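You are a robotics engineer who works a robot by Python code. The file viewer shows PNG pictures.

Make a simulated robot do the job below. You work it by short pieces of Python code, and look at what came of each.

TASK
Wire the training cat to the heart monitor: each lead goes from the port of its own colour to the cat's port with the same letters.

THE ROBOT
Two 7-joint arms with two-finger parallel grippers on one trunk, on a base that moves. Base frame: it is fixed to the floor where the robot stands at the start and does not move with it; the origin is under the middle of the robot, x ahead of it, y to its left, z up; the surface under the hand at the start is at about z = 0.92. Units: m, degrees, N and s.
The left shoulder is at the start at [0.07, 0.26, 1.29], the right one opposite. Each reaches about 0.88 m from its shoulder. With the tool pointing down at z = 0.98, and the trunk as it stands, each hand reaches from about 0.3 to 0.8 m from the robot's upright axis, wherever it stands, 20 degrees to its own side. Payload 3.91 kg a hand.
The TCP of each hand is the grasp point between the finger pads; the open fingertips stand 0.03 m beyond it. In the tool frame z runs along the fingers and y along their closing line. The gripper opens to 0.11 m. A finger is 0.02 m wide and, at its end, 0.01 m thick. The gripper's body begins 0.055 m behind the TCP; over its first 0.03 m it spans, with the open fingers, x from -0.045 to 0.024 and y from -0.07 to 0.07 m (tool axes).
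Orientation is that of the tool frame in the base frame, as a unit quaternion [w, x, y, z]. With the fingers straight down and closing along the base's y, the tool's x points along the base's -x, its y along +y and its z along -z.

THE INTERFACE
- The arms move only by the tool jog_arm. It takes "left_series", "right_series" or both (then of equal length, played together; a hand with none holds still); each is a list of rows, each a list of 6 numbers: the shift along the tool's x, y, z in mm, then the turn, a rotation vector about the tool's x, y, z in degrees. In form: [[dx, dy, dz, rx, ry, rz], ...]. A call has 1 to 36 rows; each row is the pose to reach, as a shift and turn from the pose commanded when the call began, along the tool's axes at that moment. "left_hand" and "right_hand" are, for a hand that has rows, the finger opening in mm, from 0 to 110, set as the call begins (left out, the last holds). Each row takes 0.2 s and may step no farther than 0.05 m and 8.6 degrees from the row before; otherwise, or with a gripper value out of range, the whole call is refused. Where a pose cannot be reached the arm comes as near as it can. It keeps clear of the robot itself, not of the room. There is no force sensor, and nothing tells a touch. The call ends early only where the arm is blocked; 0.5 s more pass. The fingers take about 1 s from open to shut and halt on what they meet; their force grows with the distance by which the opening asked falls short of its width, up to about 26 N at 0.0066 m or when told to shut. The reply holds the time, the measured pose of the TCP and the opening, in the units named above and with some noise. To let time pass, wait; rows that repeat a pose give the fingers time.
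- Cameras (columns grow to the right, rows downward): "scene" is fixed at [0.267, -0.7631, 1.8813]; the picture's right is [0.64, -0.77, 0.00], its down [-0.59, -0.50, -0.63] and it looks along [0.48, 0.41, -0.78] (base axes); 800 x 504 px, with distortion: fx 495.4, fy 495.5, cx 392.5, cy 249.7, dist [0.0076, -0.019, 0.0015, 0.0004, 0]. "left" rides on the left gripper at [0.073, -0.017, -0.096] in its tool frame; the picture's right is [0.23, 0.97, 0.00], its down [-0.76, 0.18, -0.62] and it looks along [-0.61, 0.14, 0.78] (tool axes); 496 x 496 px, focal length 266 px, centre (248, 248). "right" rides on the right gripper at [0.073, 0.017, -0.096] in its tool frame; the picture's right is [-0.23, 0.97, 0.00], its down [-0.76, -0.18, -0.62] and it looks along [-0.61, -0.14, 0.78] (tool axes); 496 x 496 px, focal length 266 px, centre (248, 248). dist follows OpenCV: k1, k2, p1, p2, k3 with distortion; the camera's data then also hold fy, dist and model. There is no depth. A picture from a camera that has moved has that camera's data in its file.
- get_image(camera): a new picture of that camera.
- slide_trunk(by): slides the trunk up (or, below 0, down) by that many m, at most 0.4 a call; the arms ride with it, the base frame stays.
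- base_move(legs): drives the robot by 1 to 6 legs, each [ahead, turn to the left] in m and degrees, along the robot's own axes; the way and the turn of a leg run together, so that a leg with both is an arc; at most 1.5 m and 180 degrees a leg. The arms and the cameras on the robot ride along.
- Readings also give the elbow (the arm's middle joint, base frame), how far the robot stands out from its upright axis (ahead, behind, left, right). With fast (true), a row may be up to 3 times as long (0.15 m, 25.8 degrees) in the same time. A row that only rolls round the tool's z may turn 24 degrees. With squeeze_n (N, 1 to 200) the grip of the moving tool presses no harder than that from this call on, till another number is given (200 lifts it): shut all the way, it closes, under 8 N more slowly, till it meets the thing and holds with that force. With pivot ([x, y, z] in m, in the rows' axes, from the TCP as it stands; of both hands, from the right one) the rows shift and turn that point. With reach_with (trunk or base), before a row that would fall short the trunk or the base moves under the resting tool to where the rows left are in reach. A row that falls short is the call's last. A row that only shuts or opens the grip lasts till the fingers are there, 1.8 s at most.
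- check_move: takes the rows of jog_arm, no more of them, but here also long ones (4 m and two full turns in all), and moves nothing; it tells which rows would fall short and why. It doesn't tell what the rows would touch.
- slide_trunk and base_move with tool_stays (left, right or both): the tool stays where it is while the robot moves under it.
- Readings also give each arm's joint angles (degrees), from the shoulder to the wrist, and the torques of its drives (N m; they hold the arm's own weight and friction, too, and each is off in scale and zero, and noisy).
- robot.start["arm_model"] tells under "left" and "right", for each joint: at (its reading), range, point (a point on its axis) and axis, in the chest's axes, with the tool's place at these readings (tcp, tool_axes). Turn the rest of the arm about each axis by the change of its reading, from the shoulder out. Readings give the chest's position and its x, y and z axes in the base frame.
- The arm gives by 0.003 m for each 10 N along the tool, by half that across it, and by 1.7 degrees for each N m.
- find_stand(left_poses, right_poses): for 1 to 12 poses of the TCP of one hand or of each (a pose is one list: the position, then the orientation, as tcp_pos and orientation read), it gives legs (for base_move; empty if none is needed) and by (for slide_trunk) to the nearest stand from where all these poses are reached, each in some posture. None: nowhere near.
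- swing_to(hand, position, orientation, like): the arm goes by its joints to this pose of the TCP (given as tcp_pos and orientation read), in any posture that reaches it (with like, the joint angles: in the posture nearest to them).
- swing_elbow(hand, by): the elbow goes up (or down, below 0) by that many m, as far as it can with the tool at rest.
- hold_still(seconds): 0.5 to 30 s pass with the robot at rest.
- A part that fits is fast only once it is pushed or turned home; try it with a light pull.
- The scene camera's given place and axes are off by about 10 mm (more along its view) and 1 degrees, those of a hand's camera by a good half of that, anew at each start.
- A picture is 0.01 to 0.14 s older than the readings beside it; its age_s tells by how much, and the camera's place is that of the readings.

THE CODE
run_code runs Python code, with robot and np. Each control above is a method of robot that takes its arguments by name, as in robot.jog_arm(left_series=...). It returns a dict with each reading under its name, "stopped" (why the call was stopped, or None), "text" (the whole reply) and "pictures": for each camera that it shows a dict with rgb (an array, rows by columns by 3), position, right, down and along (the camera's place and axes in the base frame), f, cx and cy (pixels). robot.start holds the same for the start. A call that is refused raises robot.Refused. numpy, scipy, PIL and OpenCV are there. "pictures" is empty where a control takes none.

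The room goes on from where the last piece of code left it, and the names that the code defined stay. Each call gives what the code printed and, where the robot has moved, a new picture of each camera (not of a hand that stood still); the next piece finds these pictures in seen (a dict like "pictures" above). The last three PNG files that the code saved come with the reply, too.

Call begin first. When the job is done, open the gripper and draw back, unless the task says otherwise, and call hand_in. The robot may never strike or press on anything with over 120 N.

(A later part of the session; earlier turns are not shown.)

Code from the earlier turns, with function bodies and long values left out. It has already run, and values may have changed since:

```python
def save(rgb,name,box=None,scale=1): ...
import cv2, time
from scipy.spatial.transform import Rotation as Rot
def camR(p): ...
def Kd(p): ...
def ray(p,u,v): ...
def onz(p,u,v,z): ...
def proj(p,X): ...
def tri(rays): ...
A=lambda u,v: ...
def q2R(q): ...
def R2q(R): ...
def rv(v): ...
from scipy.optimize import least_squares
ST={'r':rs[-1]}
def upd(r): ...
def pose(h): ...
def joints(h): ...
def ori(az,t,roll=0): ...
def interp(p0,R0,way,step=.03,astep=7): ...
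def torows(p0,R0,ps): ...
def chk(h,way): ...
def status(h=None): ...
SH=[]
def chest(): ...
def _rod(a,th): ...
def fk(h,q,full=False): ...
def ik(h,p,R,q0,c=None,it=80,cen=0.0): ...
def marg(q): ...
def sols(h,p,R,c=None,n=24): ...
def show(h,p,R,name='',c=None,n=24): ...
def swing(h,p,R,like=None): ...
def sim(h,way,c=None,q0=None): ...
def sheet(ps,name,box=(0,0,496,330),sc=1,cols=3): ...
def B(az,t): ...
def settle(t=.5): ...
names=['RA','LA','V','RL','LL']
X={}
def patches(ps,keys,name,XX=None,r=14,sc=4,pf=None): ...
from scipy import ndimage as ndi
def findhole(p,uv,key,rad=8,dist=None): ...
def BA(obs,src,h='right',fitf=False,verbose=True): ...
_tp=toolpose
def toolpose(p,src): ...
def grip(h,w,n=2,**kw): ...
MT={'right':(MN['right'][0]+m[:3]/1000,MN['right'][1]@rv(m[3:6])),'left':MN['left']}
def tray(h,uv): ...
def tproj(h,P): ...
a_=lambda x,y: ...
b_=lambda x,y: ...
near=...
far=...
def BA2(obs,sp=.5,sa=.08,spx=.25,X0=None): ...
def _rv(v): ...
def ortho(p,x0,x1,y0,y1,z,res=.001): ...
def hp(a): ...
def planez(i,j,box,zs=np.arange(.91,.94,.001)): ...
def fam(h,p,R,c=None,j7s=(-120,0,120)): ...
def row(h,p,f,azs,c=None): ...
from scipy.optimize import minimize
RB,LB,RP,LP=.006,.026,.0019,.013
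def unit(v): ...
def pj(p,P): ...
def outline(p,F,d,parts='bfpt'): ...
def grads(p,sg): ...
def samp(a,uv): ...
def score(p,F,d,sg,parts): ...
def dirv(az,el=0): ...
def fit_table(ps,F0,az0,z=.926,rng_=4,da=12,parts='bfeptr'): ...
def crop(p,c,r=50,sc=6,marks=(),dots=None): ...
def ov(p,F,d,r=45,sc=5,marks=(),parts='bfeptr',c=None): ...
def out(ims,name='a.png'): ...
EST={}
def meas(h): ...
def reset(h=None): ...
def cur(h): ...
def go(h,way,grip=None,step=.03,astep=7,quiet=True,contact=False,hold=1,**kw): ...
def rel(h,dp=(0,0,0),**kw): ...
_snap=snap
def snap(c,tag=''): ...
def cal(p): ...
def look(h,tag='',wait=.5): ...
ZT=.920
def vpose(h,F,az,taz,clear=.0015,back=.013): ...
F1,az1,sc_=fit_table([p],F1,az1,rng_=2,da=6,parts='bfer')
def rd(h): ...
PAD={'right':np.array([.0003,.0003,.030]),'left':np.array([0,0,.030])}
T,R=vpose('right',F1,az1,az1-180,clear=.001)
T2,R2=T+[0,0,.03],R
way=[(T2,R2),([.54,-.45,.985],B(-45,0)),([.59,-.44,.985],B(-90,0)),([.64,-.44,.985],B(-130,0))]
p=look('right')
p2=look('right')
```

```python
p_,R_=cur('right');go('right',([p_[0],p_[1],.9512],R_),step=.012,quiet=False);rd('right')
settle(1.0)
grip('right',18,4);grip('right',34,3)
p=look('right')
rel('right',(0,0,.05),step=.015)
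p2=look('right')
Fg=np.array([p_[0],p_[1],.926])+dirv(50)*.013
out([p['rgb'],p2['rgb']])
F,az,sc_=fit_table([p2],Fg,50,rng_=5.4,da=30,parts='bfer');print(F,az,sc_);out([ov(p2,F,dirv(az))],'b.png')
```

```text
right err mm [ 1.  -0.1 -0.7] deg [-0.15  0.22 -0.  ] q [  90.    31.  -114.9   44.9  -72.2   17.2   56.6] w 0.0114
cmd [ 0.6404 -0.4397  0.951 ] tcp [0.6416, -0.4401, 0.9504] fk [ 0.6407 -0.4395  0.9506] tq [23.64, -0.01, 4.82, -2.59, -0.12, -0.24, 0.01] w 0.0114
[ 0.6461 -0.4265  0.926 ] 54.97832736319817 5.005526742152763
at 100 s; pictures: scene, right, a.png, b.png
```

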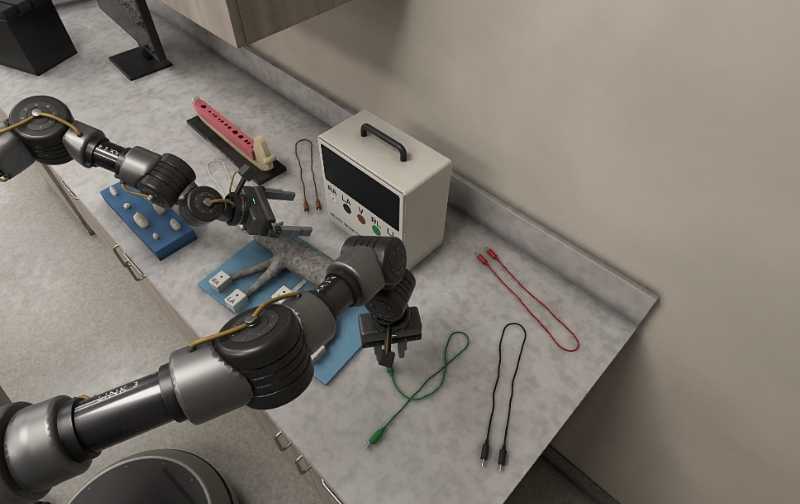

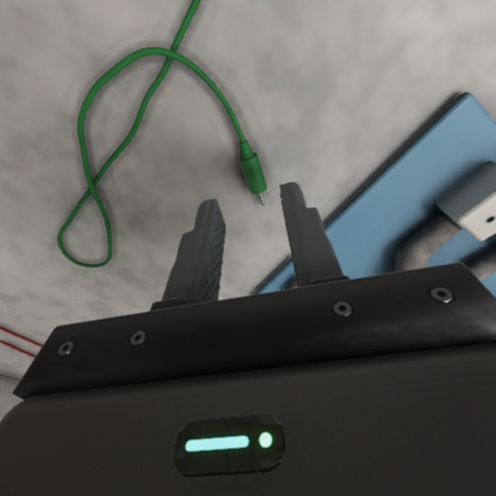

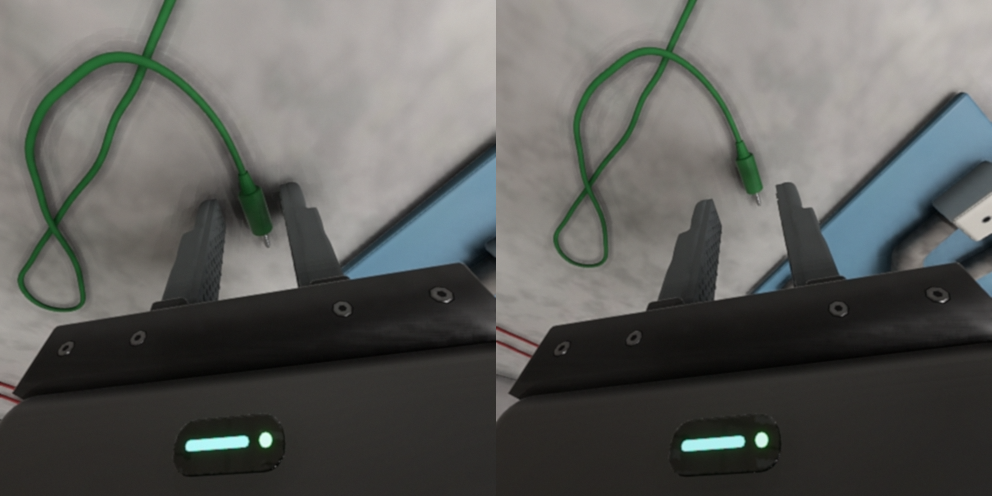

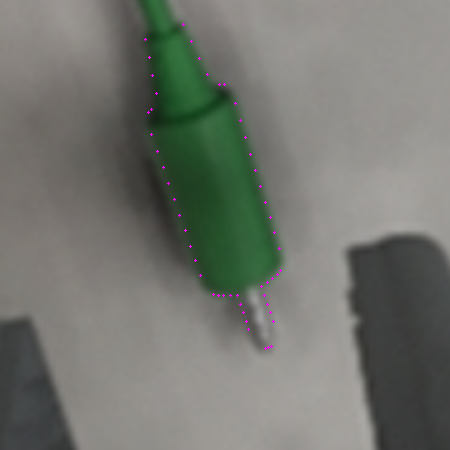

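```python
def tpose(h,F,az,t=45,clear=.0007,back=.017):
    R=B(az,t);P=np.array([F[0],F[1],F[2]-RB+clear])-dirv(az)*back;return P-R@(PAD[h]+[-.0097,0,0]),R
T,R=tpose('right',F,az)
way=[([.63,-.45,1.03],B(-100,0)),([.61,-.46,1.03],B(-20,10)),(T+[0,0,.05],B(az,35)),(T+[0,0,.022],R)]
print(sim('right',way))
go('right',way,grip=30,quiet=False)
p=look('right');F,az,sc_=fit_table([p],F,az,rng_=2,da=6,parts='bfer');print(F,az,sc_)
T,R=tpose('right',F,az)
go('right',[(T+[0,0,.008],R)],step=.01,quiet=False);rd('right')
go('right',[(T,R)],step=.004,contact=True);rd('right')
p2=look('right');F2,az2,sc_=fit_table([p2],F,az,rng_=2,da=6,parts='bf');print(F2,az2,sc_)
out([ov(p,F,dirv(az),r=60,sc=5),ov(p2,F2,dirv(az2),r=60,sc=5)])
```

```text
(array([  84.,   60., -107.,   69.,  -30.,   33., -121.]), 12, np.float64(0.0))
right err mm [0.1 0.5 1.1] deg [0.15 0.04 0.15] q [  90.2   58.6 -120.6   70.8  -19.9   34.9 -113.8] w 0.0297
[ 0.6463 -0.4262  0.926 ] 54.9866904835233 4.58546416270493
right err mm [-0.4  0.   0.7] deg [0.15 0.02 0.14] q [  87.9   57.9 -120.2   69.4  -18.3   35.1 -114. ] w 0.0297
cmd [ 0.6278 -0.4519  0.9567] tcp [0.6271, -0.4523, 0.9569] fk [ 0.628  -0.4514  0.9576] tq [18.68, 0.8, 7.03, -1.81, 1.16, 0.06, -0.03] w 0.0297
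cmd [ 0.6279 -0.4519  0.9486] tcp [0.6286, -0.4525, 0.9489] fk [ 0.6283 -0.4513  0.9492] tq [17.76, 0.14, 7.03, -1.96, 1.24, 0.08, 0.0] w 0.0297
[ 0.6465 -0.4263  0.926 ] 52.94143439862141 4.552176054052105
at 109 s; pictures: scene, right, a.png
```

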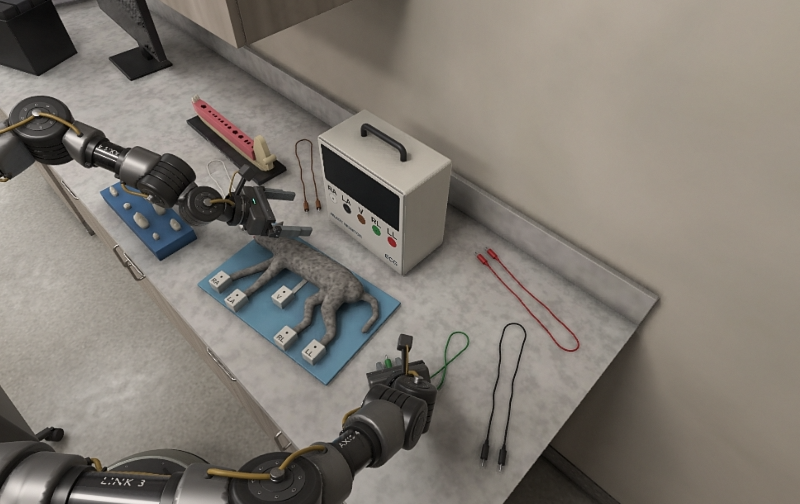

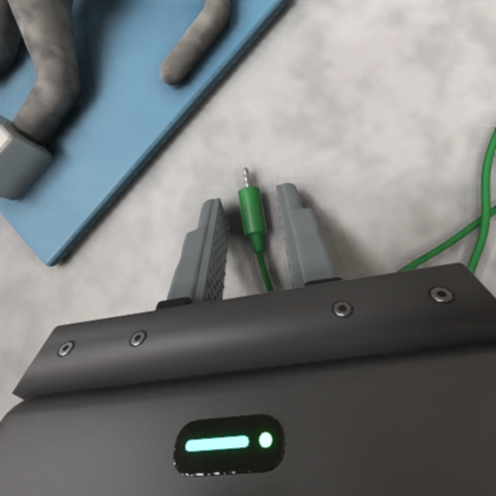

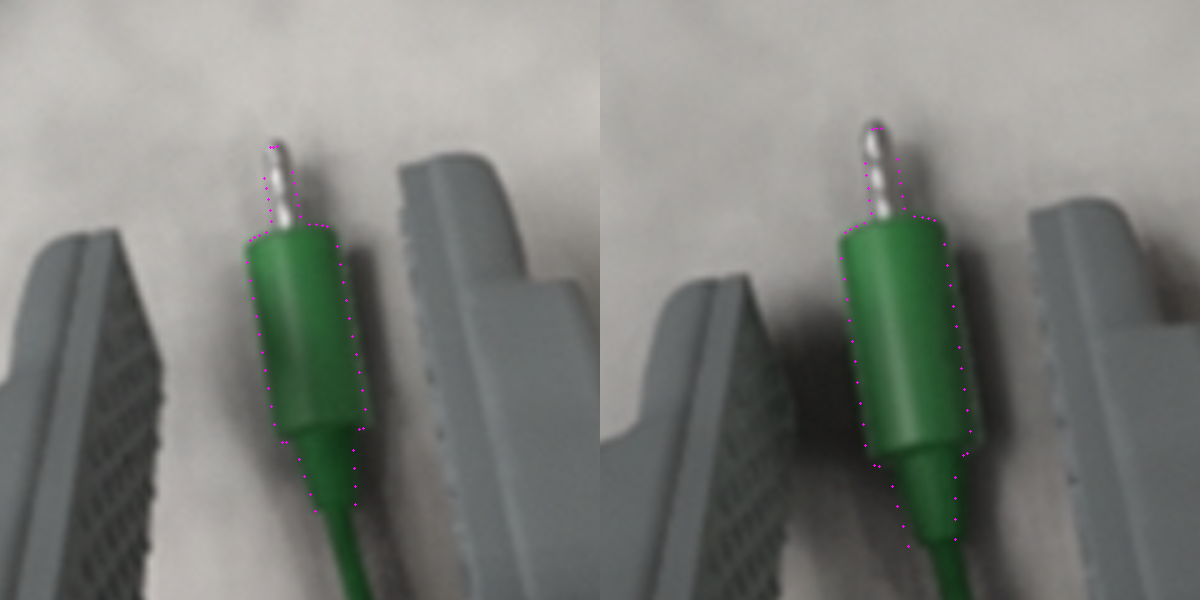

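```python
LP=.014;LB=.0252
Tg,Rg=p2['T'],p2['R']
HELD={'right':(Rg.T@(F2-Tg),Rg.T@dirv(az))};print(HELD)
print(grip('right',0,6));rd('right');pg=look('right')
wl=[([.66,-.02,1.13],B(-50,62)),([.66,-.13,1.125],B(-90,85))]
print(sim('left',wl),chk('left',wl))
go('left',wl[:1],grip=90)
wr=[(cur('right')[0]+[0,0,.06],cur('right')[1]),([.64,-.36,1.1],B(25,45)),([.64,-.29,1.18],B(0,45))]
print(sim('right',wr))
go('right',wr,step=.02,quiet=False)
go('left',wl[1:],quiet=False)
pr=look('right');pl=look('left',wait=0)
def held(p,h): return p['T']+p['R']@HELD[h][0],p['R']@HELD[h][1]
Fw,dw=held(pr,'right')
out([ov(pg,*held(pg,'right')),ov(pr,Fw,dw),ov(pl,Fw,dw)])
```

```text
{'right': (array([0.0062, 0.0001, 0.038 ]), array([0.7063, 0.0007, 0.708 ]))}
0.0117
cmd [ 0.6279 -0.4519  0.9486] tcp [0.6288, -0.4528, 0.9488] fk [ 0.6287 -0.452   0.9492] tq [17.48, 0.71, 6.54, -1.93, 1.02, 0.2, -0.03] w 0.0117
(array([  79.,    6.,  -97.,   55.,    3.,   40., -100.]), 29, np.float64(0.0)) every row is in reach
(array([ 112.,   44., -104.,  109.,  -67.,  -25.,  -27.]), 17, np.float64(0.0))
right err mm [ 0.9  0.6 -0.1] deg [ 0.01 -0.04 -0.32] q [ 116.6   42.4 -110.4  109.5  -62.8  -23.5  -25.9] w 0.0117
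left err mm [-0.3 -0.9 -0.9] deg [ 0.15  0.21 -0.18] q [  81.9    5.  -108.6   53.8   17.5   39.4  -88.1] w 0.09
at 120 s; pictures: scene, right, left, a.png
```

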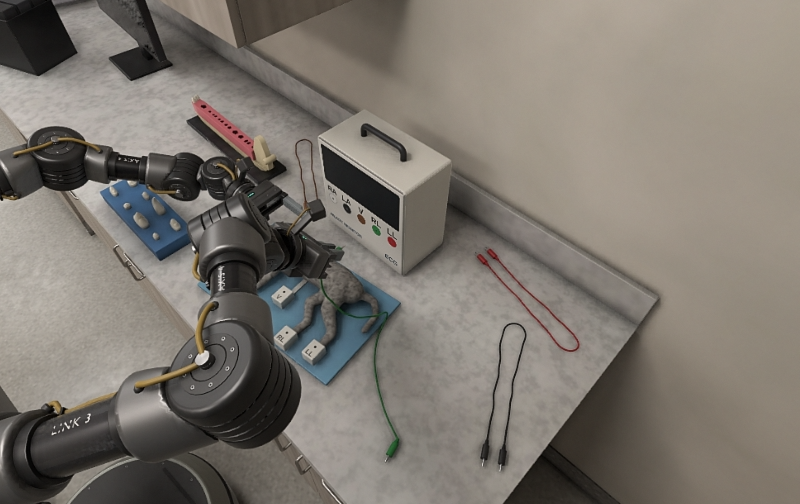

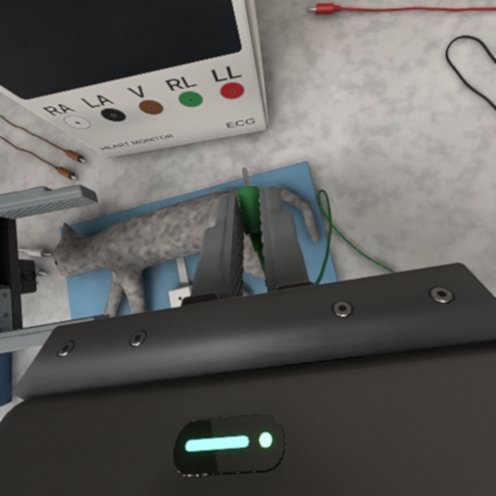

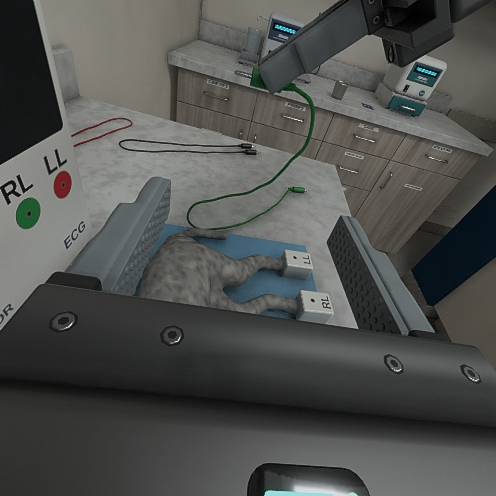

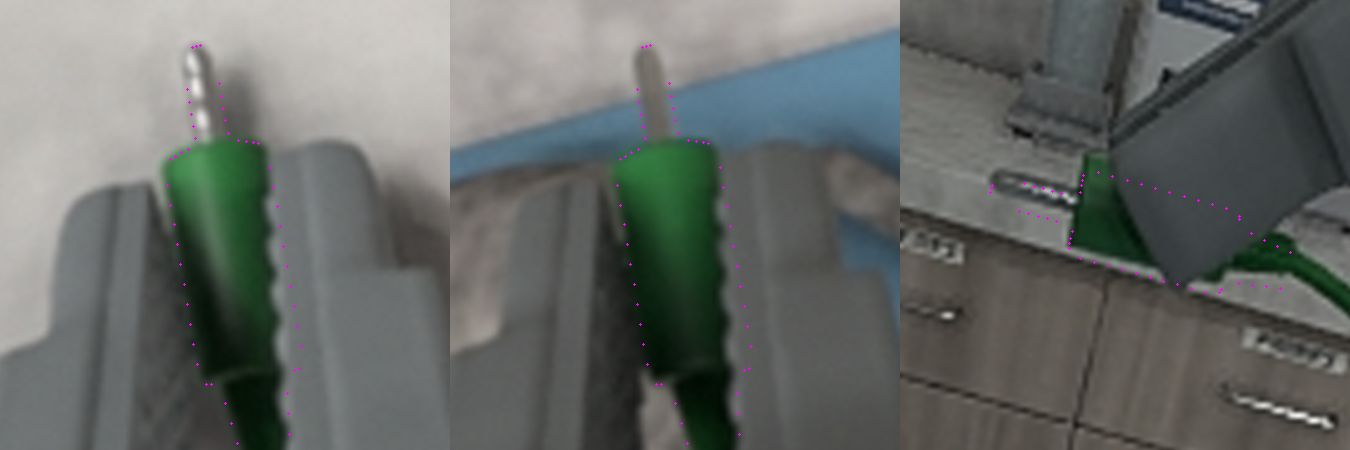

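```python
def refine(p,keys,sp=.6,sa=.1,spx=.15,rad=2.5,verbose=True,extra=()):
    obs=[]
    for k in keys:
        u0=pj(p,X[k])[0]
        if not(8<u0[0]<488 and 8<u0[1]<330):continue
        uv,d=findhole(p,u0,k,rad=rad)
        if d>(12 if k=='mLA' else 20):obs.append((X[k],uv,k))
    obs+=list(extra)
    R0=camR(p)
    def mk(x):
        Rd=_rv(x[3:]);Rc=Rd@R0;q=dict(p);T=p['T']+x[:3]/1000
        q.update(position=T+Rd@(p['position']-p['T']),right=Rc[:,0],down=Rc[:,1],along=Rc[:,2],T=T,R=Rd@p['R']);return q
    if not obs: print('no landmarks');return p
    Pw=np.array([o[0] for o in obs]);U=np.array([o[1] for o in obs])
    o=least_squares(lambda x:np.r_[((pj(mk(x),Pw)-U)/spx).ravel(),x[:3]/sp,x[3:]/sa],np.zeros(6),loss='soft_l1')
    e=o.fun[:-6].reshape(-1,2)*spx
    if verbose:print('refine',p['cam'],o.x.round(2),{ob[2]:round(float(np.linalg.norm(e_)),2) for ob,e_ in zip(obs,e)})
    return mk(o.x)
MK=['m'+n for n in names];CK=['c'+n for n in names]
pr2=refine(pr,MK);pl2=refine(pl,['mRL','mLL','cRL','cLL'])
Fw,dw=held(pr2,'right')
cor=[pr2['T']+pr2['R']@np.array([x,y,.0293]) for x in(-.0093,.0101) for y in(-.0068,)]
ims=[ov(pr2,Fw,dw,r=35,sc=10),ov(pl2,Fw,dw,r=35,sc=10,marks=[(pj(pl2,c)[0],(255,255,0)) for c in cor])]
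out(ims);print(np.round(pj(pr2,Fw-dw*.008)[0]),np.round(pj(pl2,Fw-dw*.008)[0]))
```

```text
refine right [ 0.27 -0.14  0.3  -0.   -0.05 -0.  ] {'mRA': 0.03, 'mRL': 0.04, 'mLL': 0.01}
refine left [ 0.04  0.06 -0.51  0.03 -0.04 -0.  ] {'mRL': 0.05, 'mLL': 0.06, 'cRL': 0.03, 'cLL': 0.08}
[250. 203.] [261.  80.]
at 120 s; pictures: a.png
```

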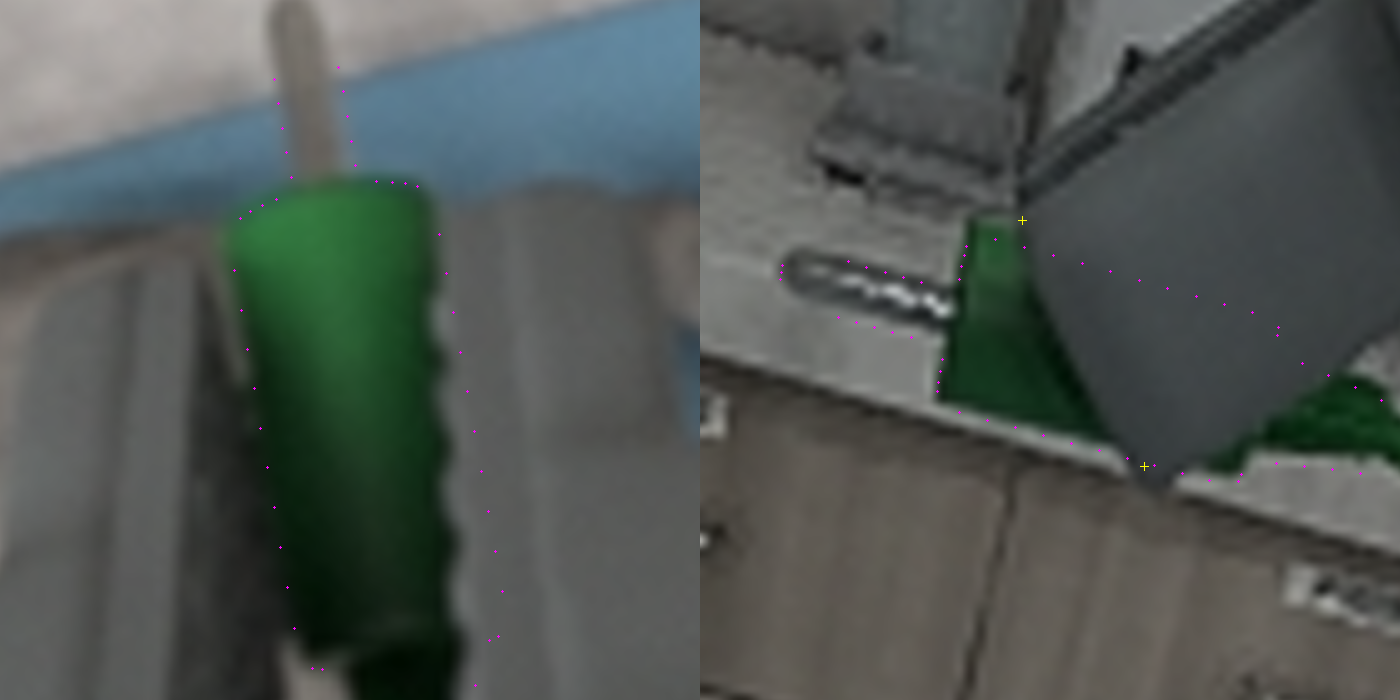

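```python
tipw,e=tri([ray(pr2,244.3,167.7),ray(pl2,234.2,71.5)]);print('tip tool',pr2['R'].T@(tipw-pr2['T']),e,'pred',HELD['right'][0]+HELD['right'][1]*LP)
def fit_held(h,views,sdepth=.4,sy=.6,sang=.7):
    "views: list of (own calibrated picture giving the tool pose, picture, parts)"
    F0,d0=HELD[h];up=np.cross(d0,[0,1,0])
    mk=lambda x:(F0+(d0*x[0]+np.array([0,1,0])*x[1]+up*x[2])/1000,unit(d0+np.radians(x[3])*np.array([0,1,0])+np.radians(x[4])*up))
    def f(x,sg):
        F,d=mk(x);return -sum(score(p,o['T']+o['R']@F,o['R']@d,sg,parts) for o,p,parts in views)+.02*((x[1]/sy)**2+(x[2]/sdepth)**2+(x[3]/sang)**2+(x[4]/sang)**2)
    x=np.zeros(5)
    for sg in(1.2,.7):x=minimize(f,x,args=(sg,),method='Powell',bounds=[(-2,2),(-1.2,1.2),(-2,2),(-3,3),(-3,3)],options=dict(xtol=.01,ftol=1e-5)).x
    print('held fit',x.round(2));return mk(x)
Hn=fit_held('right',[(pr2,pr2,'hfpt'),(pr2,pl2,'fpt')],sdepth=2);print(Hn,Hn[0]+Hn[1]*LP)
HELD['right']=Hn
Fw,dw=held(pr2,'right');out([ov(pr2,Fw,dw,r=40,sc=7),ov(pl2,Fw,dw,r=40,sc=7)],'b.png')
AZM=np.degrees(np.arctan2(*(np.cross(unit(X['mRA']-X['mLL']),[0,0,1])[[1,0]])));print(AZM);DM=dirv(AZM)
def align_R(h,Rn,dw):
    a=Rn@HELD[h][1];ax=np.cross(a,dw);return Rot.from_rotvec(ax/max(1e-9,np.linalg.norm(ax))*np.arcsin(np.linalg.norm(ax))).as_matrix()@Rn
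def tip(h): return HELD[h][0]+HELD[h][1]*LP
def ipose(h,key,Rn,gap):
    dw=DM if key[0]=='m' else np.array([0,0,-1.]);R=align_R(h,Rn,dw);return X[key]-dw*gap-R@tip(h),R
go('left',[([.66,-.02,1.13],B(-70,70)),([.64,.06,1.14],B(-55,62))])
T,R=ipose('right','mRL',B(AZM,45),.006)
way=[(T-DM*.06+[0,0,.03],R),(T-DM*.02,R)];print(sim('right',way+[(T,R)]))
go('right',way,step=.02,quiet=False);go('right',(T,R),step=.007,quiet=False)
p=refine(look('right'),MK);Fw,dw=held(p,'right');print('tip-hole',(Fw+dw*LP-X['mRL'])*1000)
out([ov(p,Fw,dw,r=50,sc=7,c=(246,170),marks=[(pj(p,X['mRL'])[0],(255,255,0))])]);rd('right')
```

```text
tip tool [0.0162 0.0002 0.0475] [0.0002464423214655931, 0.00024644232146532174] pred [0.0161 0.0001 0.0479]
held fit [ 0.16 -0.08 -0.54 -0.35  0.48]
(array([0.0067, 0.    , 0.0377]), array([ 0.7003, -0.0054,  0.7138])) [ 0.0165 -0.      0.0477]
-4.237769727698531
(array([  93.,   21., -108.,   67.,  -46.,  -26.,  -44.]), 23, np.float64(0.0))
right err mm [-1.8 -0.3 -0.5] deg [-0.07  0.11  0.01] q [  97.    21.7 -114.9   73.6  -44.9  -25.7  -36.1] w 0.0117
right err mm [ 0.4 -0.3  0.9] deg [-0.1   0.08  0.01] q [  96.2   19.5 -115.    66.6  -43.3  -22.2  -39.3] w 0.0117
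refine right [ 1.    0.21  0.17  0.04 -0.01  0.08] {'mRA': 0.22, 'mLA': 5.73, 'mLL': 0.08}
tip-hole [-4.6289  0.5653  0.0707]
cmd [ 0.789  -0.2239  1.0472] tcp [0.7893, -0.224, 1.0469] fk [ 0.789  -0.2239  1.0472] tq [25.12, -1.03, 6.66, -2.88, 0.88, -0.7, 0.0] w 0.0117
at 127 s; pictures: scene, right, left, b.png, a.png
```

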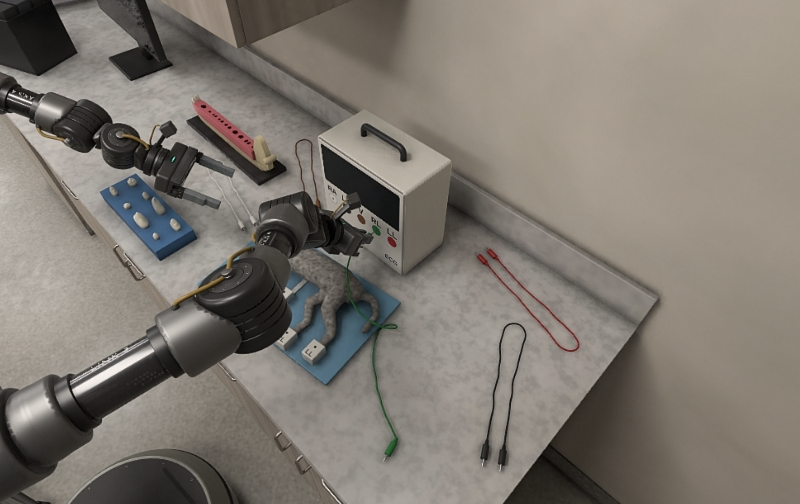

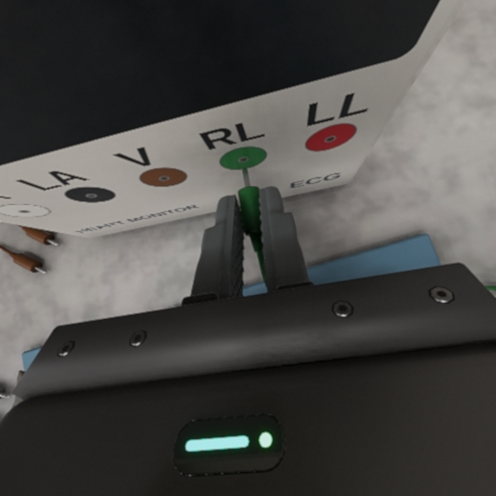

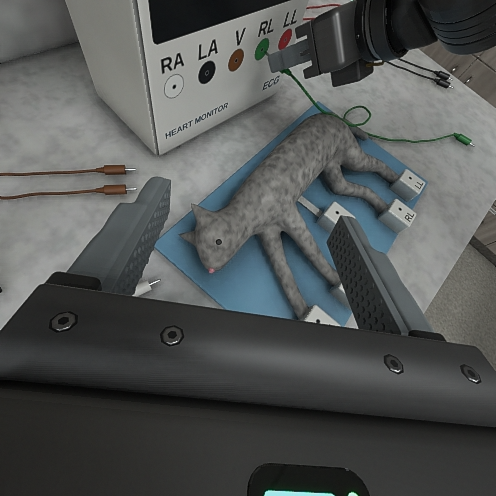

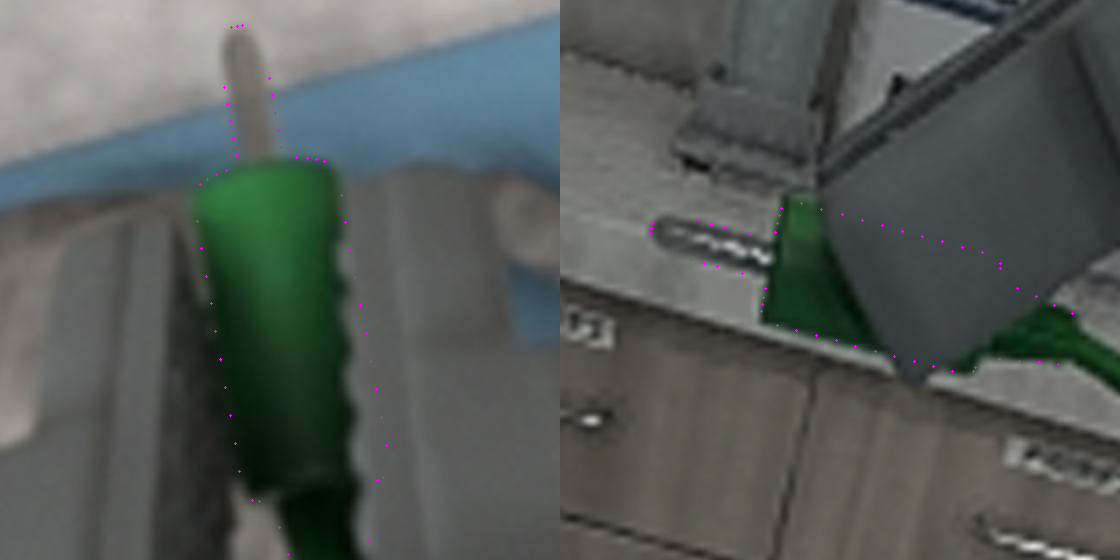

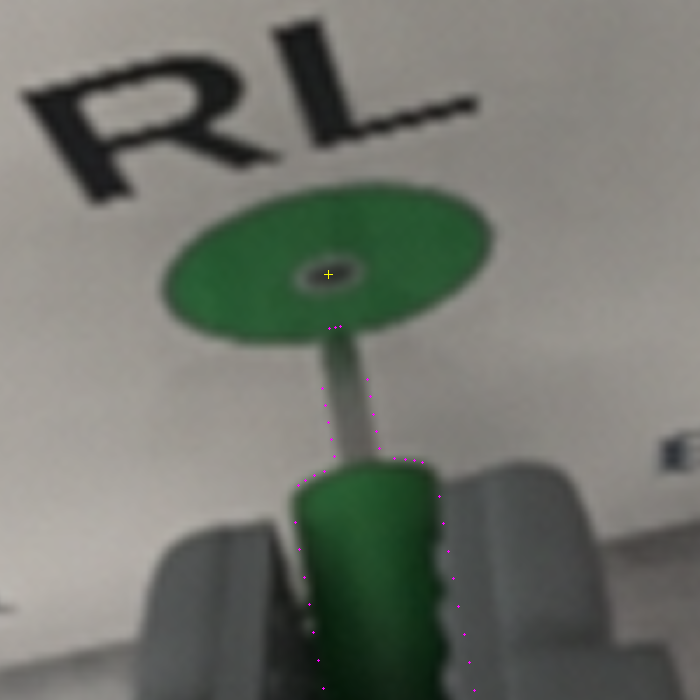

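```python
UM=np.cross([0,0,1],DM)
def plane_axes(k): return (UM,np.array([0,0,1.])) if k[0]=='m' else (np.array([1.,0,0]),np.array([0,1.,0]))
def circle(p,k,r0,dr,n=72,C=None):
    a,b=plane_axes(k);C=X[k].copy() if C is None else C;th=np.arange(n)*2*np.pi/n;rs=np.linspace(r0-dr,r0+dr,41)
    img=p['rgb'].astype(np.float32)
    for it in range(2):
        E=np.cos(th)[:,None]*a+np.sin(th)[:,None]*b
        G=(C+E[:,None,:]*rs[None,:,None]).reshape(-1,3);uv=pj(p,G).astype(np.float32).reshape(n,len(rs),2)
        pr=cv2.remap(img,uv[...,0],uv[...,1],cv2.INTER_CUBIC)
        if k=='mRA': g=np.maximum(0,ndi.gaussian_filter1d(pr.mean(2),3,axis=1,order=2,mode='nearest'))
        else: g=np.maximum(0,ndi.gaussian_filter1d(pr.min(2),2,axis=1,order=1,mode='nearest'))
        j=g.argmax(1);pk=g.max(1);w=np.maximum(0,g-.6*pk[:,None])*(abs(np.arange(len(rs))[None]-j[:,None])<8);r=(w*rs).sum(1)/(w.sum(1)+1e-9)
        ok=(pk>.35*np.median(pk))&(j>1)&(j<len(rs)-2)&(uv[:,20,0]>1)&(uv[:,20,0]<494)&(uv[:,20,1]>1)
        if ok.sum()<n*.6:return None
        A_=np.c_[np.cos(th),np.sin(th),np.ones(n),np.cos(2*th),np.sin(2*th)][ok];y=(r[ok]-r0)*1000
        o=least_squares(lambda x:A_@x-y,np.zeros(5),loss='cauchy',f_scale=.12);C=C+(a*o.x[0]+b*o.x[1])/1000
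    return C,r0+o.x[2]/1000,float(np.median(abs(o.fun)))
for i in(8,9,11,27):
    q=refine(cal(SH[i]),MK,verbose=False)
    print(i,[(k,((c[0]-X[k])*1000).round(2),round(c[1]*1000,2),round(c[2],2)) for k in MK for c in[circle(q,k,.0125,.003)] if c])
for i in(2,4,25):
    q=refine(cal(SH[i]),CK,verbose=False)
    print(i,[(k,((c[0]-X[k])*1000).round(2),round(c[1]*1000,2),round(c[2],2)) for k in CK for c in[circle(q,k,.0024,.002)] if c])
print('now',[(k,((c[0]-X[k])*1000).round(2),round(c[1]*1000,2),round(c[2],2)) for k in MK for c in[circle(p,k,.0125,.003)] if c])
```

```text
8 [('mRA', array([-0.02, -0.2 ,  0.32]), np.float64(13.8), 0.07), ('mLA', array([-0.01, -0.15,  0.47]), np.float64(13.37), 0.05), ('mV', array([-0.  , -0.05,  0.47]), np.float64(13.66), 0.06), ('mRL', array([0.  , 0.03, 0.49]), np.float64(13.71), 0.06), ('mLL', array([0.  , 0.04, 0.52]), np.float64(13.67), 0.05)]
9 [('mRA', array([-0.01, -0.18,  0.3 ]), np.float64(13.78), 0.07), ('mLA', array([-0.01, -0.1 ,  0.42]), np.float64(13.54), 0.03), ('mV', array([0.  , 0.01, 0.4 ]), np.float64(13.76), 0.04), ('mRL', array([0.01, 0.07, 0.4 ]), np.float64(13.84), 0.04)]
11 [('mRA', array([-0.04, -0.49,  0.4 ]), np.float64(13.77), 0.07), ('mLA', array([-0.03, -0.39,  0.52]), np.float64(13.5), 0.04), ('mV', array([-0.02, -0.21,  0.46]), np.float64(13.74), 0.04), ('mRL', array([-0.01, -0.08,  0.46]), np.float64(13.79), 0.03), ('mLL', array([0.  , 0.04, 0.47]), np.float64(13.76), 0.03)]
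27 [('mRA', array([0.01, 0.07, 0.41]), np.float64(13.75), 0.05), ('mLA', array([0.02, 0.22, 0.44]), np.float64(13.87), 0.05), ('mV', array([0.02, 0.32, 0.41]), np.float64(14.04), 0.08), ('mRL', array([0.03, 0.35, 0.39]), np.float64(14.02), 0.09), ('mLL', array([0.03, 0.4 , 0.33]), np.float64(14.0), 0.08)]
2 [('cRA', array([-0. ,  0.1,  0. ]), np.float64(1.61), 0.08), ('cLA', array([-0.  ,  0.13,  0.  ]), np.float64(1.82), 0.09), ('cV', array([-0.01,  0.03,  0.  ]), np.float64(1.94), 0.05), ('cRL', array([-0.04,  0.  ,  0.  ]), np.float64(2.01), 0.07), ('cLL', array([0.1, 0. , 0. ]), np.float64(2.08), 0.12)]
4 [('cRA', array([-0.08,  0.01,  0.  ]), np.float64(2.14), 0.06), ('cLA', array([0.18, 0.2 , 0.  ]), np.float64(1.75), 0.13), ('cV', array([ 0.02, -0.14,  0.  ]), np.float64(1.84), 0.07), ('cRL', array([-0.01,  0.03,  0.  ]), np.float64(2.07), 0.04)]
25 [('cRA', array([1.01, 1.05, 0.  ]), np.float64(2.43), 0.19), ('cLA', array([0.13, 0.11, 0.  ]), np.float64(2.41), 0.04), ('cV', array([0.  , 0.01, 0.  ]), np.float64(2.3), 0.03), ('cRL', array([ 0.05, -0.01,  0.  ]), np.float64(2.29), 0.03), ('cLL', array([-0.04,  0.06,  0.  ]), np.float64(2.26), 0.04)]
now [('mRA', array([-0.02, -0.27,  0.48]), np.float64(13.95), 0.15), ('mLA', array([-0.03, -0.44,  0.53]), np.float64(13.45), 0.1), ('mV', array([-0.02, -0.3 ,  0.63]), np.float64(13.75), 0.06), ('mRL', array([-0.01, -0.07,  0.66]), np.float64(13.83), 0.04), ('mLL', array([0.01, 0.15, 0.76]), np.float64(13.71), 0.05)]
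at 127 s; pictures: none, as the robot has not moved
```

```python
def refine2(p,keys,sp=.7,sa=.1,verbose=True):
    q=p
    for it in range(2):
        ex=[]
        for k in keys:
            u0=pj(q,X[k])[0]
            if (X[k]-q['position'])@q['along']<0 or not(8<u0[0]<488 and 8<u0[1]<320):continue
            if k[0]=='m':
                Dk=X[k]+DM*.00035+[0,0,.0001];c=circle(q,k,.0138,.004 if it==0 else .002,C=Dk.copy())
                if c and abs(c[1]-.0138)<.0006 and c[2]<.25:ex.append((Dk,pj(q,c[0])[0],k))
            else:
                C=X[k].copy()
                if it==0:
                    uv,d=findhole(q,u0,k,rad=3.5)
                    if d<15:continue
                    C=onz(q,*uv,C[2])
                c=circle(q,k,.0022,.0018,C=C)
                if c and abs(c[1]-.0021)<.0006 and c[2]<.25:ex.append((X[k],pj(q,c[0])[0],k))
        q=refine(p,[],sp,sa,spx=.12,verbose=verbose and it==1,extra=ex)
    return q
def jac(h):
    T,RT,pts,axs=fk(h,joints(h),True);cR=chest()[1];return np.vstack([cR@np.cross(axs,T-pts).T,cR@axs.T]),cR@RT
def tq(h): return np.array(ST['r'][h+'_joint torques'])
def force(h,t0):
    "force of the tool on the world, at the pin"
    J,R=jac(h);r=R@(tip(h) if h in HELD else PAD[h]);Jp=J[:3]+np.cross(J[3:].T,r).T
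    w=1/np.array([.5,.5,.4,.3,.15,.15,.1]);return np.linalg.lstsq(Jp.T*w[:,None],(tq(h)-t0)*w,rcond=None)[0]
def axis(key): return DM if key[0]=='m' else np.array([0,0,-1.])
def perr(h,key,keys=None,verbose=True):
    p=refine2(look(h),keys or (MK if key[0]=='m' else CK),verbose=verbose);Fw,dw=held(p,h);e=Fw+dw*LP-X[key];a=axis(key)
    lat=e-a*(e@a);print('depth %.2f'%(e@a*1000),'lateral',(lat*1000).round(2),'tilt',np.degrees(dw-a).round(2));return p,e@a,lat
def view(p,h,key,r=50,sc=6):
    Fw,dw=held(p,h);return ov(p,Fw,dw,r=r,sc=sc,c=np.round(pj(p,Fw+dw*.008)[0]),marks=[(pj(p,X[key])[0],(255,255,0))],parts='hfpt')
def servo(h,key,gap=.002,keys=None,n=3):
    for i in range(n):
        p,dep,lat=perr(h,key,keys)
        if np.linalg.norm(lat)<.00025 and abs(dep+gap)<.001:break
        rel(h,-lat+axis(key)*(-gap-dep),contact=True)
    else: p,dep,lat=perr(h,key,keys)
    return p,dep,lat
p,dep,lat=servo('right','mRL');t0=tq('right');ims=[view(p,'right','mRL')]
for i in range(3):
    rel('right',DM*.003,step=.0015,contact=True);print('force',force('right',t0).round(1))
    p,dep,lat=perr('right','mRL',['mRA','mLA','mV','mLL'])
    if i:ims.append(view(p,'right','mRL'))
    if force('right',t0)@DM>12:break
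out(ims)
```

```text
refine right [ 0.97  0.32  0.28  0.04 -0.01  0.04] {'mLA': 0.08, 'mV': 0.07, 'mRL': 0.08, 'mLL': 0.05}
depth -4.74 lateral [0.03 0.34 0.14] tilt [ 0.01  0.08 -0.08]
refine right [ 0.9   0.25 -0.08  0.01 -0.    0.02] {'mLA': 0.04, 'mV': 0.02, 'mRL': 0.07, 'mLL': 0.04}
depth -1.97 lateral [ 0.01  0.14 -0.46] tilt [ 0.01  0.08 -0.05]
refine right [ 0.94  0.31 -0.3   0.    0.    0.02] {'mLA': 0.06, 'mV': 0.05, 'mRL': 0.06, 'mLL': 0.04}
depth -1.96 lateral [ 0.01  0.11 -0.43] tilt [ 0.    0.06 -0.06]
refine right [ 0.99  0.57 -0.31  0.    0.    0.03] {'mLA': 0.01, 'mV': 0.03, 'mRL': 0.02, 'mLL': 0.03}
depth -1.75 lateral [0.01 0.14 0.38] tilt [ 0.    0.05 -0.05]
force [-0.6 -0.3  0.6]
refine right [ 0.51  0.04 -0.24 -0.01  0.    0.  ] {'mLA': 0.08, 'mV': 0.15, 'mLL': 0.04}
depth 0.33 lateral [-0.02 -0.24  0.31] tilt [ 0.    0.06 -0.06]
force [ 0.8 -0.8  1.4]
refine right [ 0.29  0.27 -0.05  0.15 -0.01  0.04] {'mRA': 0.16, 'mLA': 0.17, 'mV': 0.1, 'mLL': 0.06}
depth 3.26 lateral [0.   0.04 0.08] tilt [ 0.01  0.16 -0.16]
force [ 4.7 -1.7  1.7]
refine right [ 0.04  0.42 -0.37 -0.    0.    0.1 ] {'mLA': 0.03, 'mV': 0.09, 'mLL': 0.05}
depth 5.25 lateral [0.01 0.09 0.19] tilt [ 0.01  0.19 -0.33]
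at 135 s; pictures: scene, right, a.png
```

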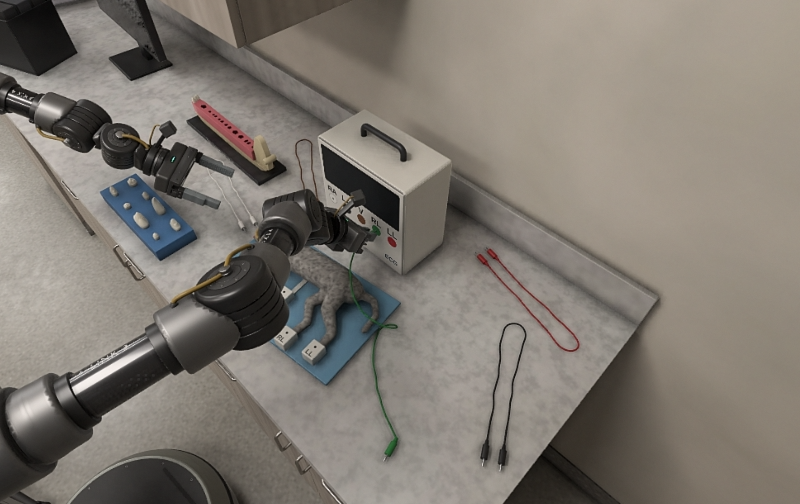

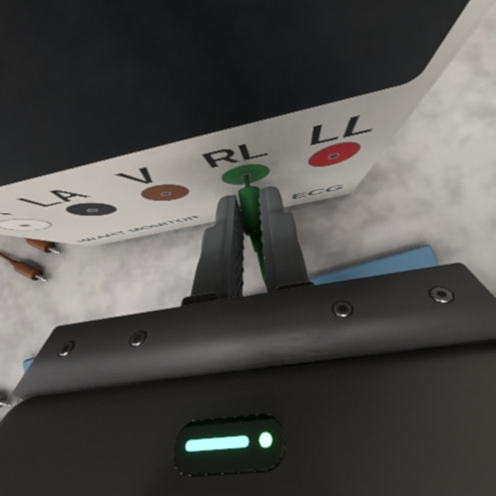

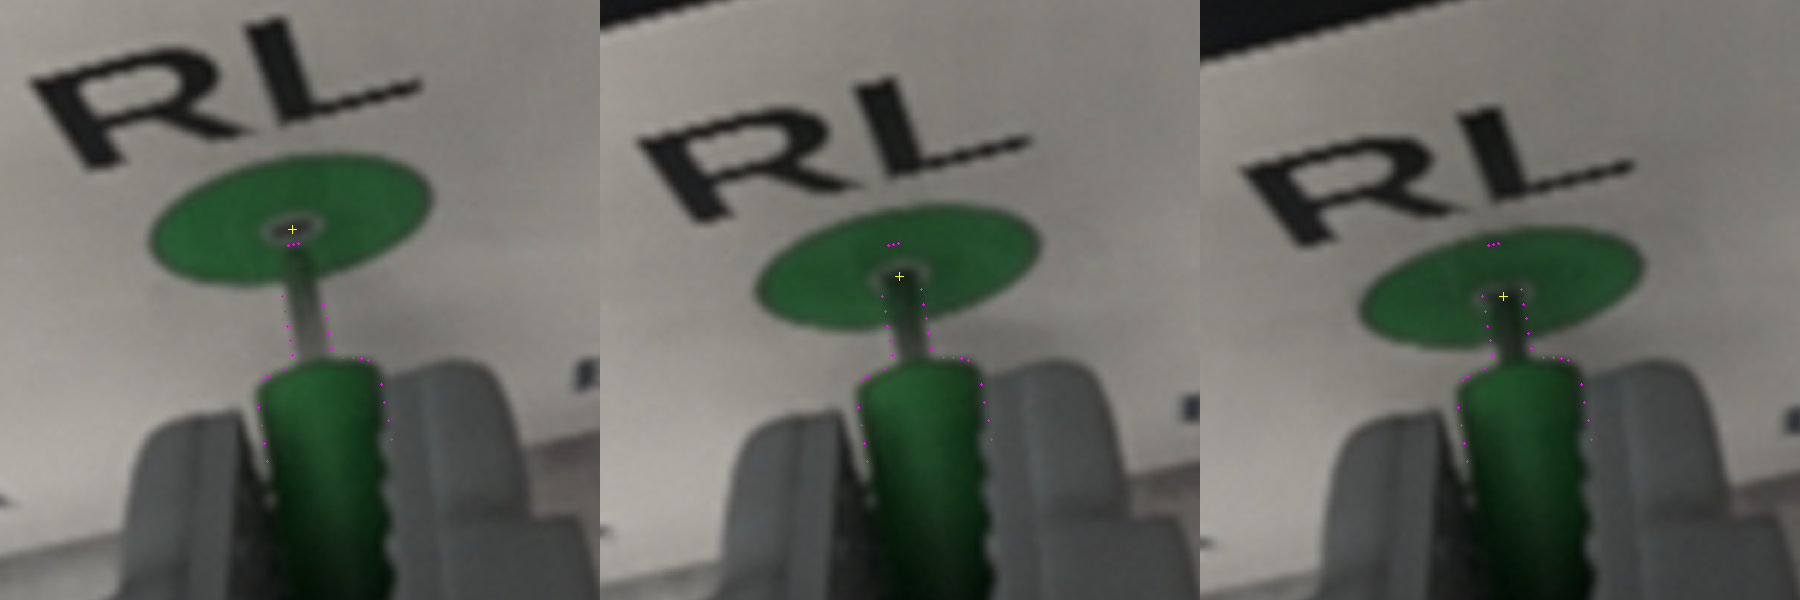

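```python
ims=[]
for i in range(7):
    rel('right',DM*(.003 if dep<.009 else .0015),step=.0015,contact=True);f=force('right',t0);print('force',f.round(1))
    p,dep,lat=perr('right','mRL',['mLA','mV','mLL'],verbose=False)
    ims.append(view(p,'right','mRL',r=40,sc=5))
    if f@DM>14 or dep>.0148:break
out(ims[-4:])
```

```text
force [ 4.6 -1.2  1.7]
depth 7.94 lateral [0.01 0.13 0.14] tilt [ 0.01  0.13 -0.31]
right err mm [-3.   0.4 -0.2] deg [-0.01  0.57  0.26] q [  95.3   17.6 -115.    60.6  -42.4  -18.6  -42.1] w 0.0117
force [ 6.  -1.8  3. ]
depth 9.37 lateral [0.01 0.15 0.06] tilt [ 0.02  0.25 -0.58]
right err mm [-3.9  0.8 -0.6] deg [-0.05  0.72  0.15] q [  95.3   17.3 -115.    60.   -42.5  -18.3  -42.2] w 0.0117
force [ 8.4 -0.9  2.6]
depth 10.00 lateral [0.01 0.16 0.05] tilt [ 0.01  0.18 -0.75]
right err mm [-3.7 -0.2 -0.4] deg [0.03 0.79 0.26] q [  95.2   17.2 -115.    59.6  -42.5  -18.   -42.4] w 0.0117
force [10.3 -1.5  2.7]
depth 10.62 lateral [ 0.01  0.15 -0.01] tilt [ 0.01  0.25 -0.8 ]
right err mm [-3.   0.2 -0.2] deg [-0.    0.61  0.14] q [  95.1   16.9 -115.1   58.8  -42.3  -17.7  -42.6] w 0.0117
force [ 9.7 -0.3  1.1]
depth 13.62 lateral [0.01 0.18 0.02] tilt [ 0.01  0.13 -0.57]
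right err mm [-4.1  0.1  0.4] deg [-0.    0.59  0.14] q [  95.    16.7 -115.1   58.3  -42.2  -17.5  -42.8] w 0.0117
force [10.3 -0.6  1.3]
depth 14.50 lateral [ 0.01  0.17 -0.03] tilt [ 0.    0.1  -0.66]
right err mm [-5.6  0.5  0.3] deg [-0.01  0.8   0.1 ] q [  94.9   16.5 -115.1   57.8  -42.2  -17.1  -43. ] w 0.0117
force [11.8 -1.1  2.7]
depth 14.51 lateral [ 0.02  0.21 -0.03] tilt [ 0.    0.13 -0.85]
at 143 s; pictures: scene, right, a.png
```

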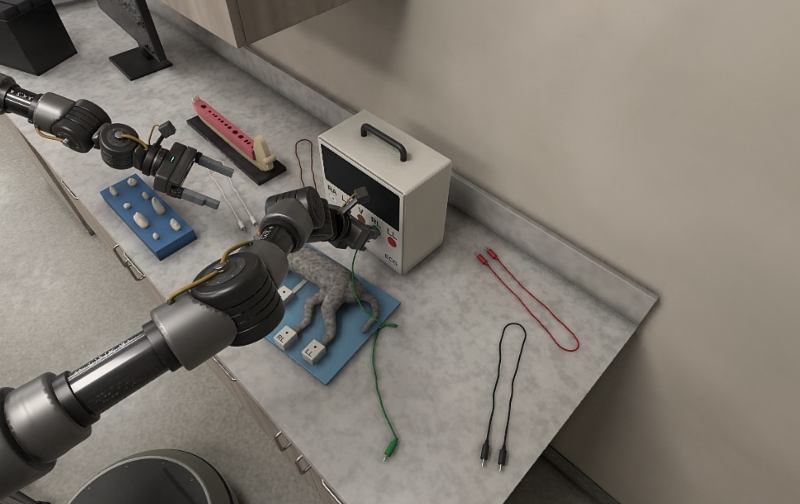

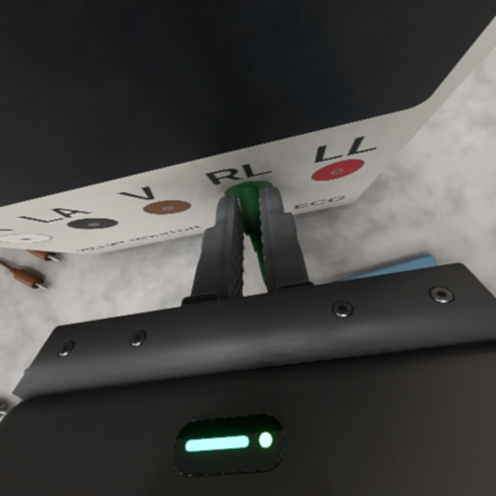

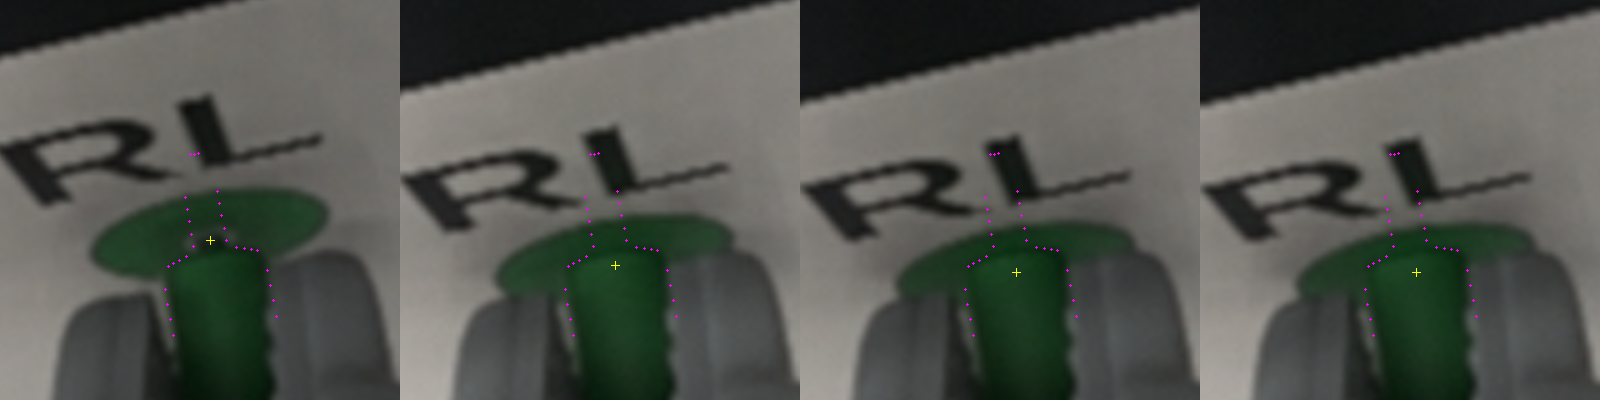

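```python
for dx in(-.0055,-.0015,.0015):
    rel('right',DM*dx,step=.002,contact=True);f=force('right',t0);print('force',f.round(1));p,dep,lat=perr('right','mRL',['mLA','mV','mLL'],verbose=False)
grip('right',30,5)
p=look('right');ims=[view(p,'right','mRL')]
T,R=cur('right');go('right',(T-R[:,2]*.04,R),step=.012,quiet=False)
p=refine2(look('right'),MK);ims.append(ov(p,X['mRL'],DM,r=50,sc=6));out(ims)
```

```text
force [ 3.8 -1.1  1.4]
depth 14.54 lateral [0.01 0.17 0.08] tilt [ 0.01  0.17 -0.22]
force [-1.4 -0.9  1.8]
depth 14.51 lateral [0.01 0.17 0.1 ] tilt [ 0.01  0.09 -0.04]
force [-1.  -0.8  2.7]
depth 14.52 lateral [0.01 0.19 0.11] tilt [ 0.01  0.09 -0.14]
right err mm [ 0.5 -0.6  0.3] deg [-0.03  0.15  0.03] q [  99.    21.  -113.1   70.4  -47.2  -22.6  -37.8] w 0.0297
refine right [ 0.89  0.15  0.35  0.02 -0.02  0.02] {'mRA': 0.04, 'mLA': 0.04, 'mV': 0.02, 'mRL': 0.02, 'mLL': 0.01}
at 151 s; pictures: scene, right, a.png
```

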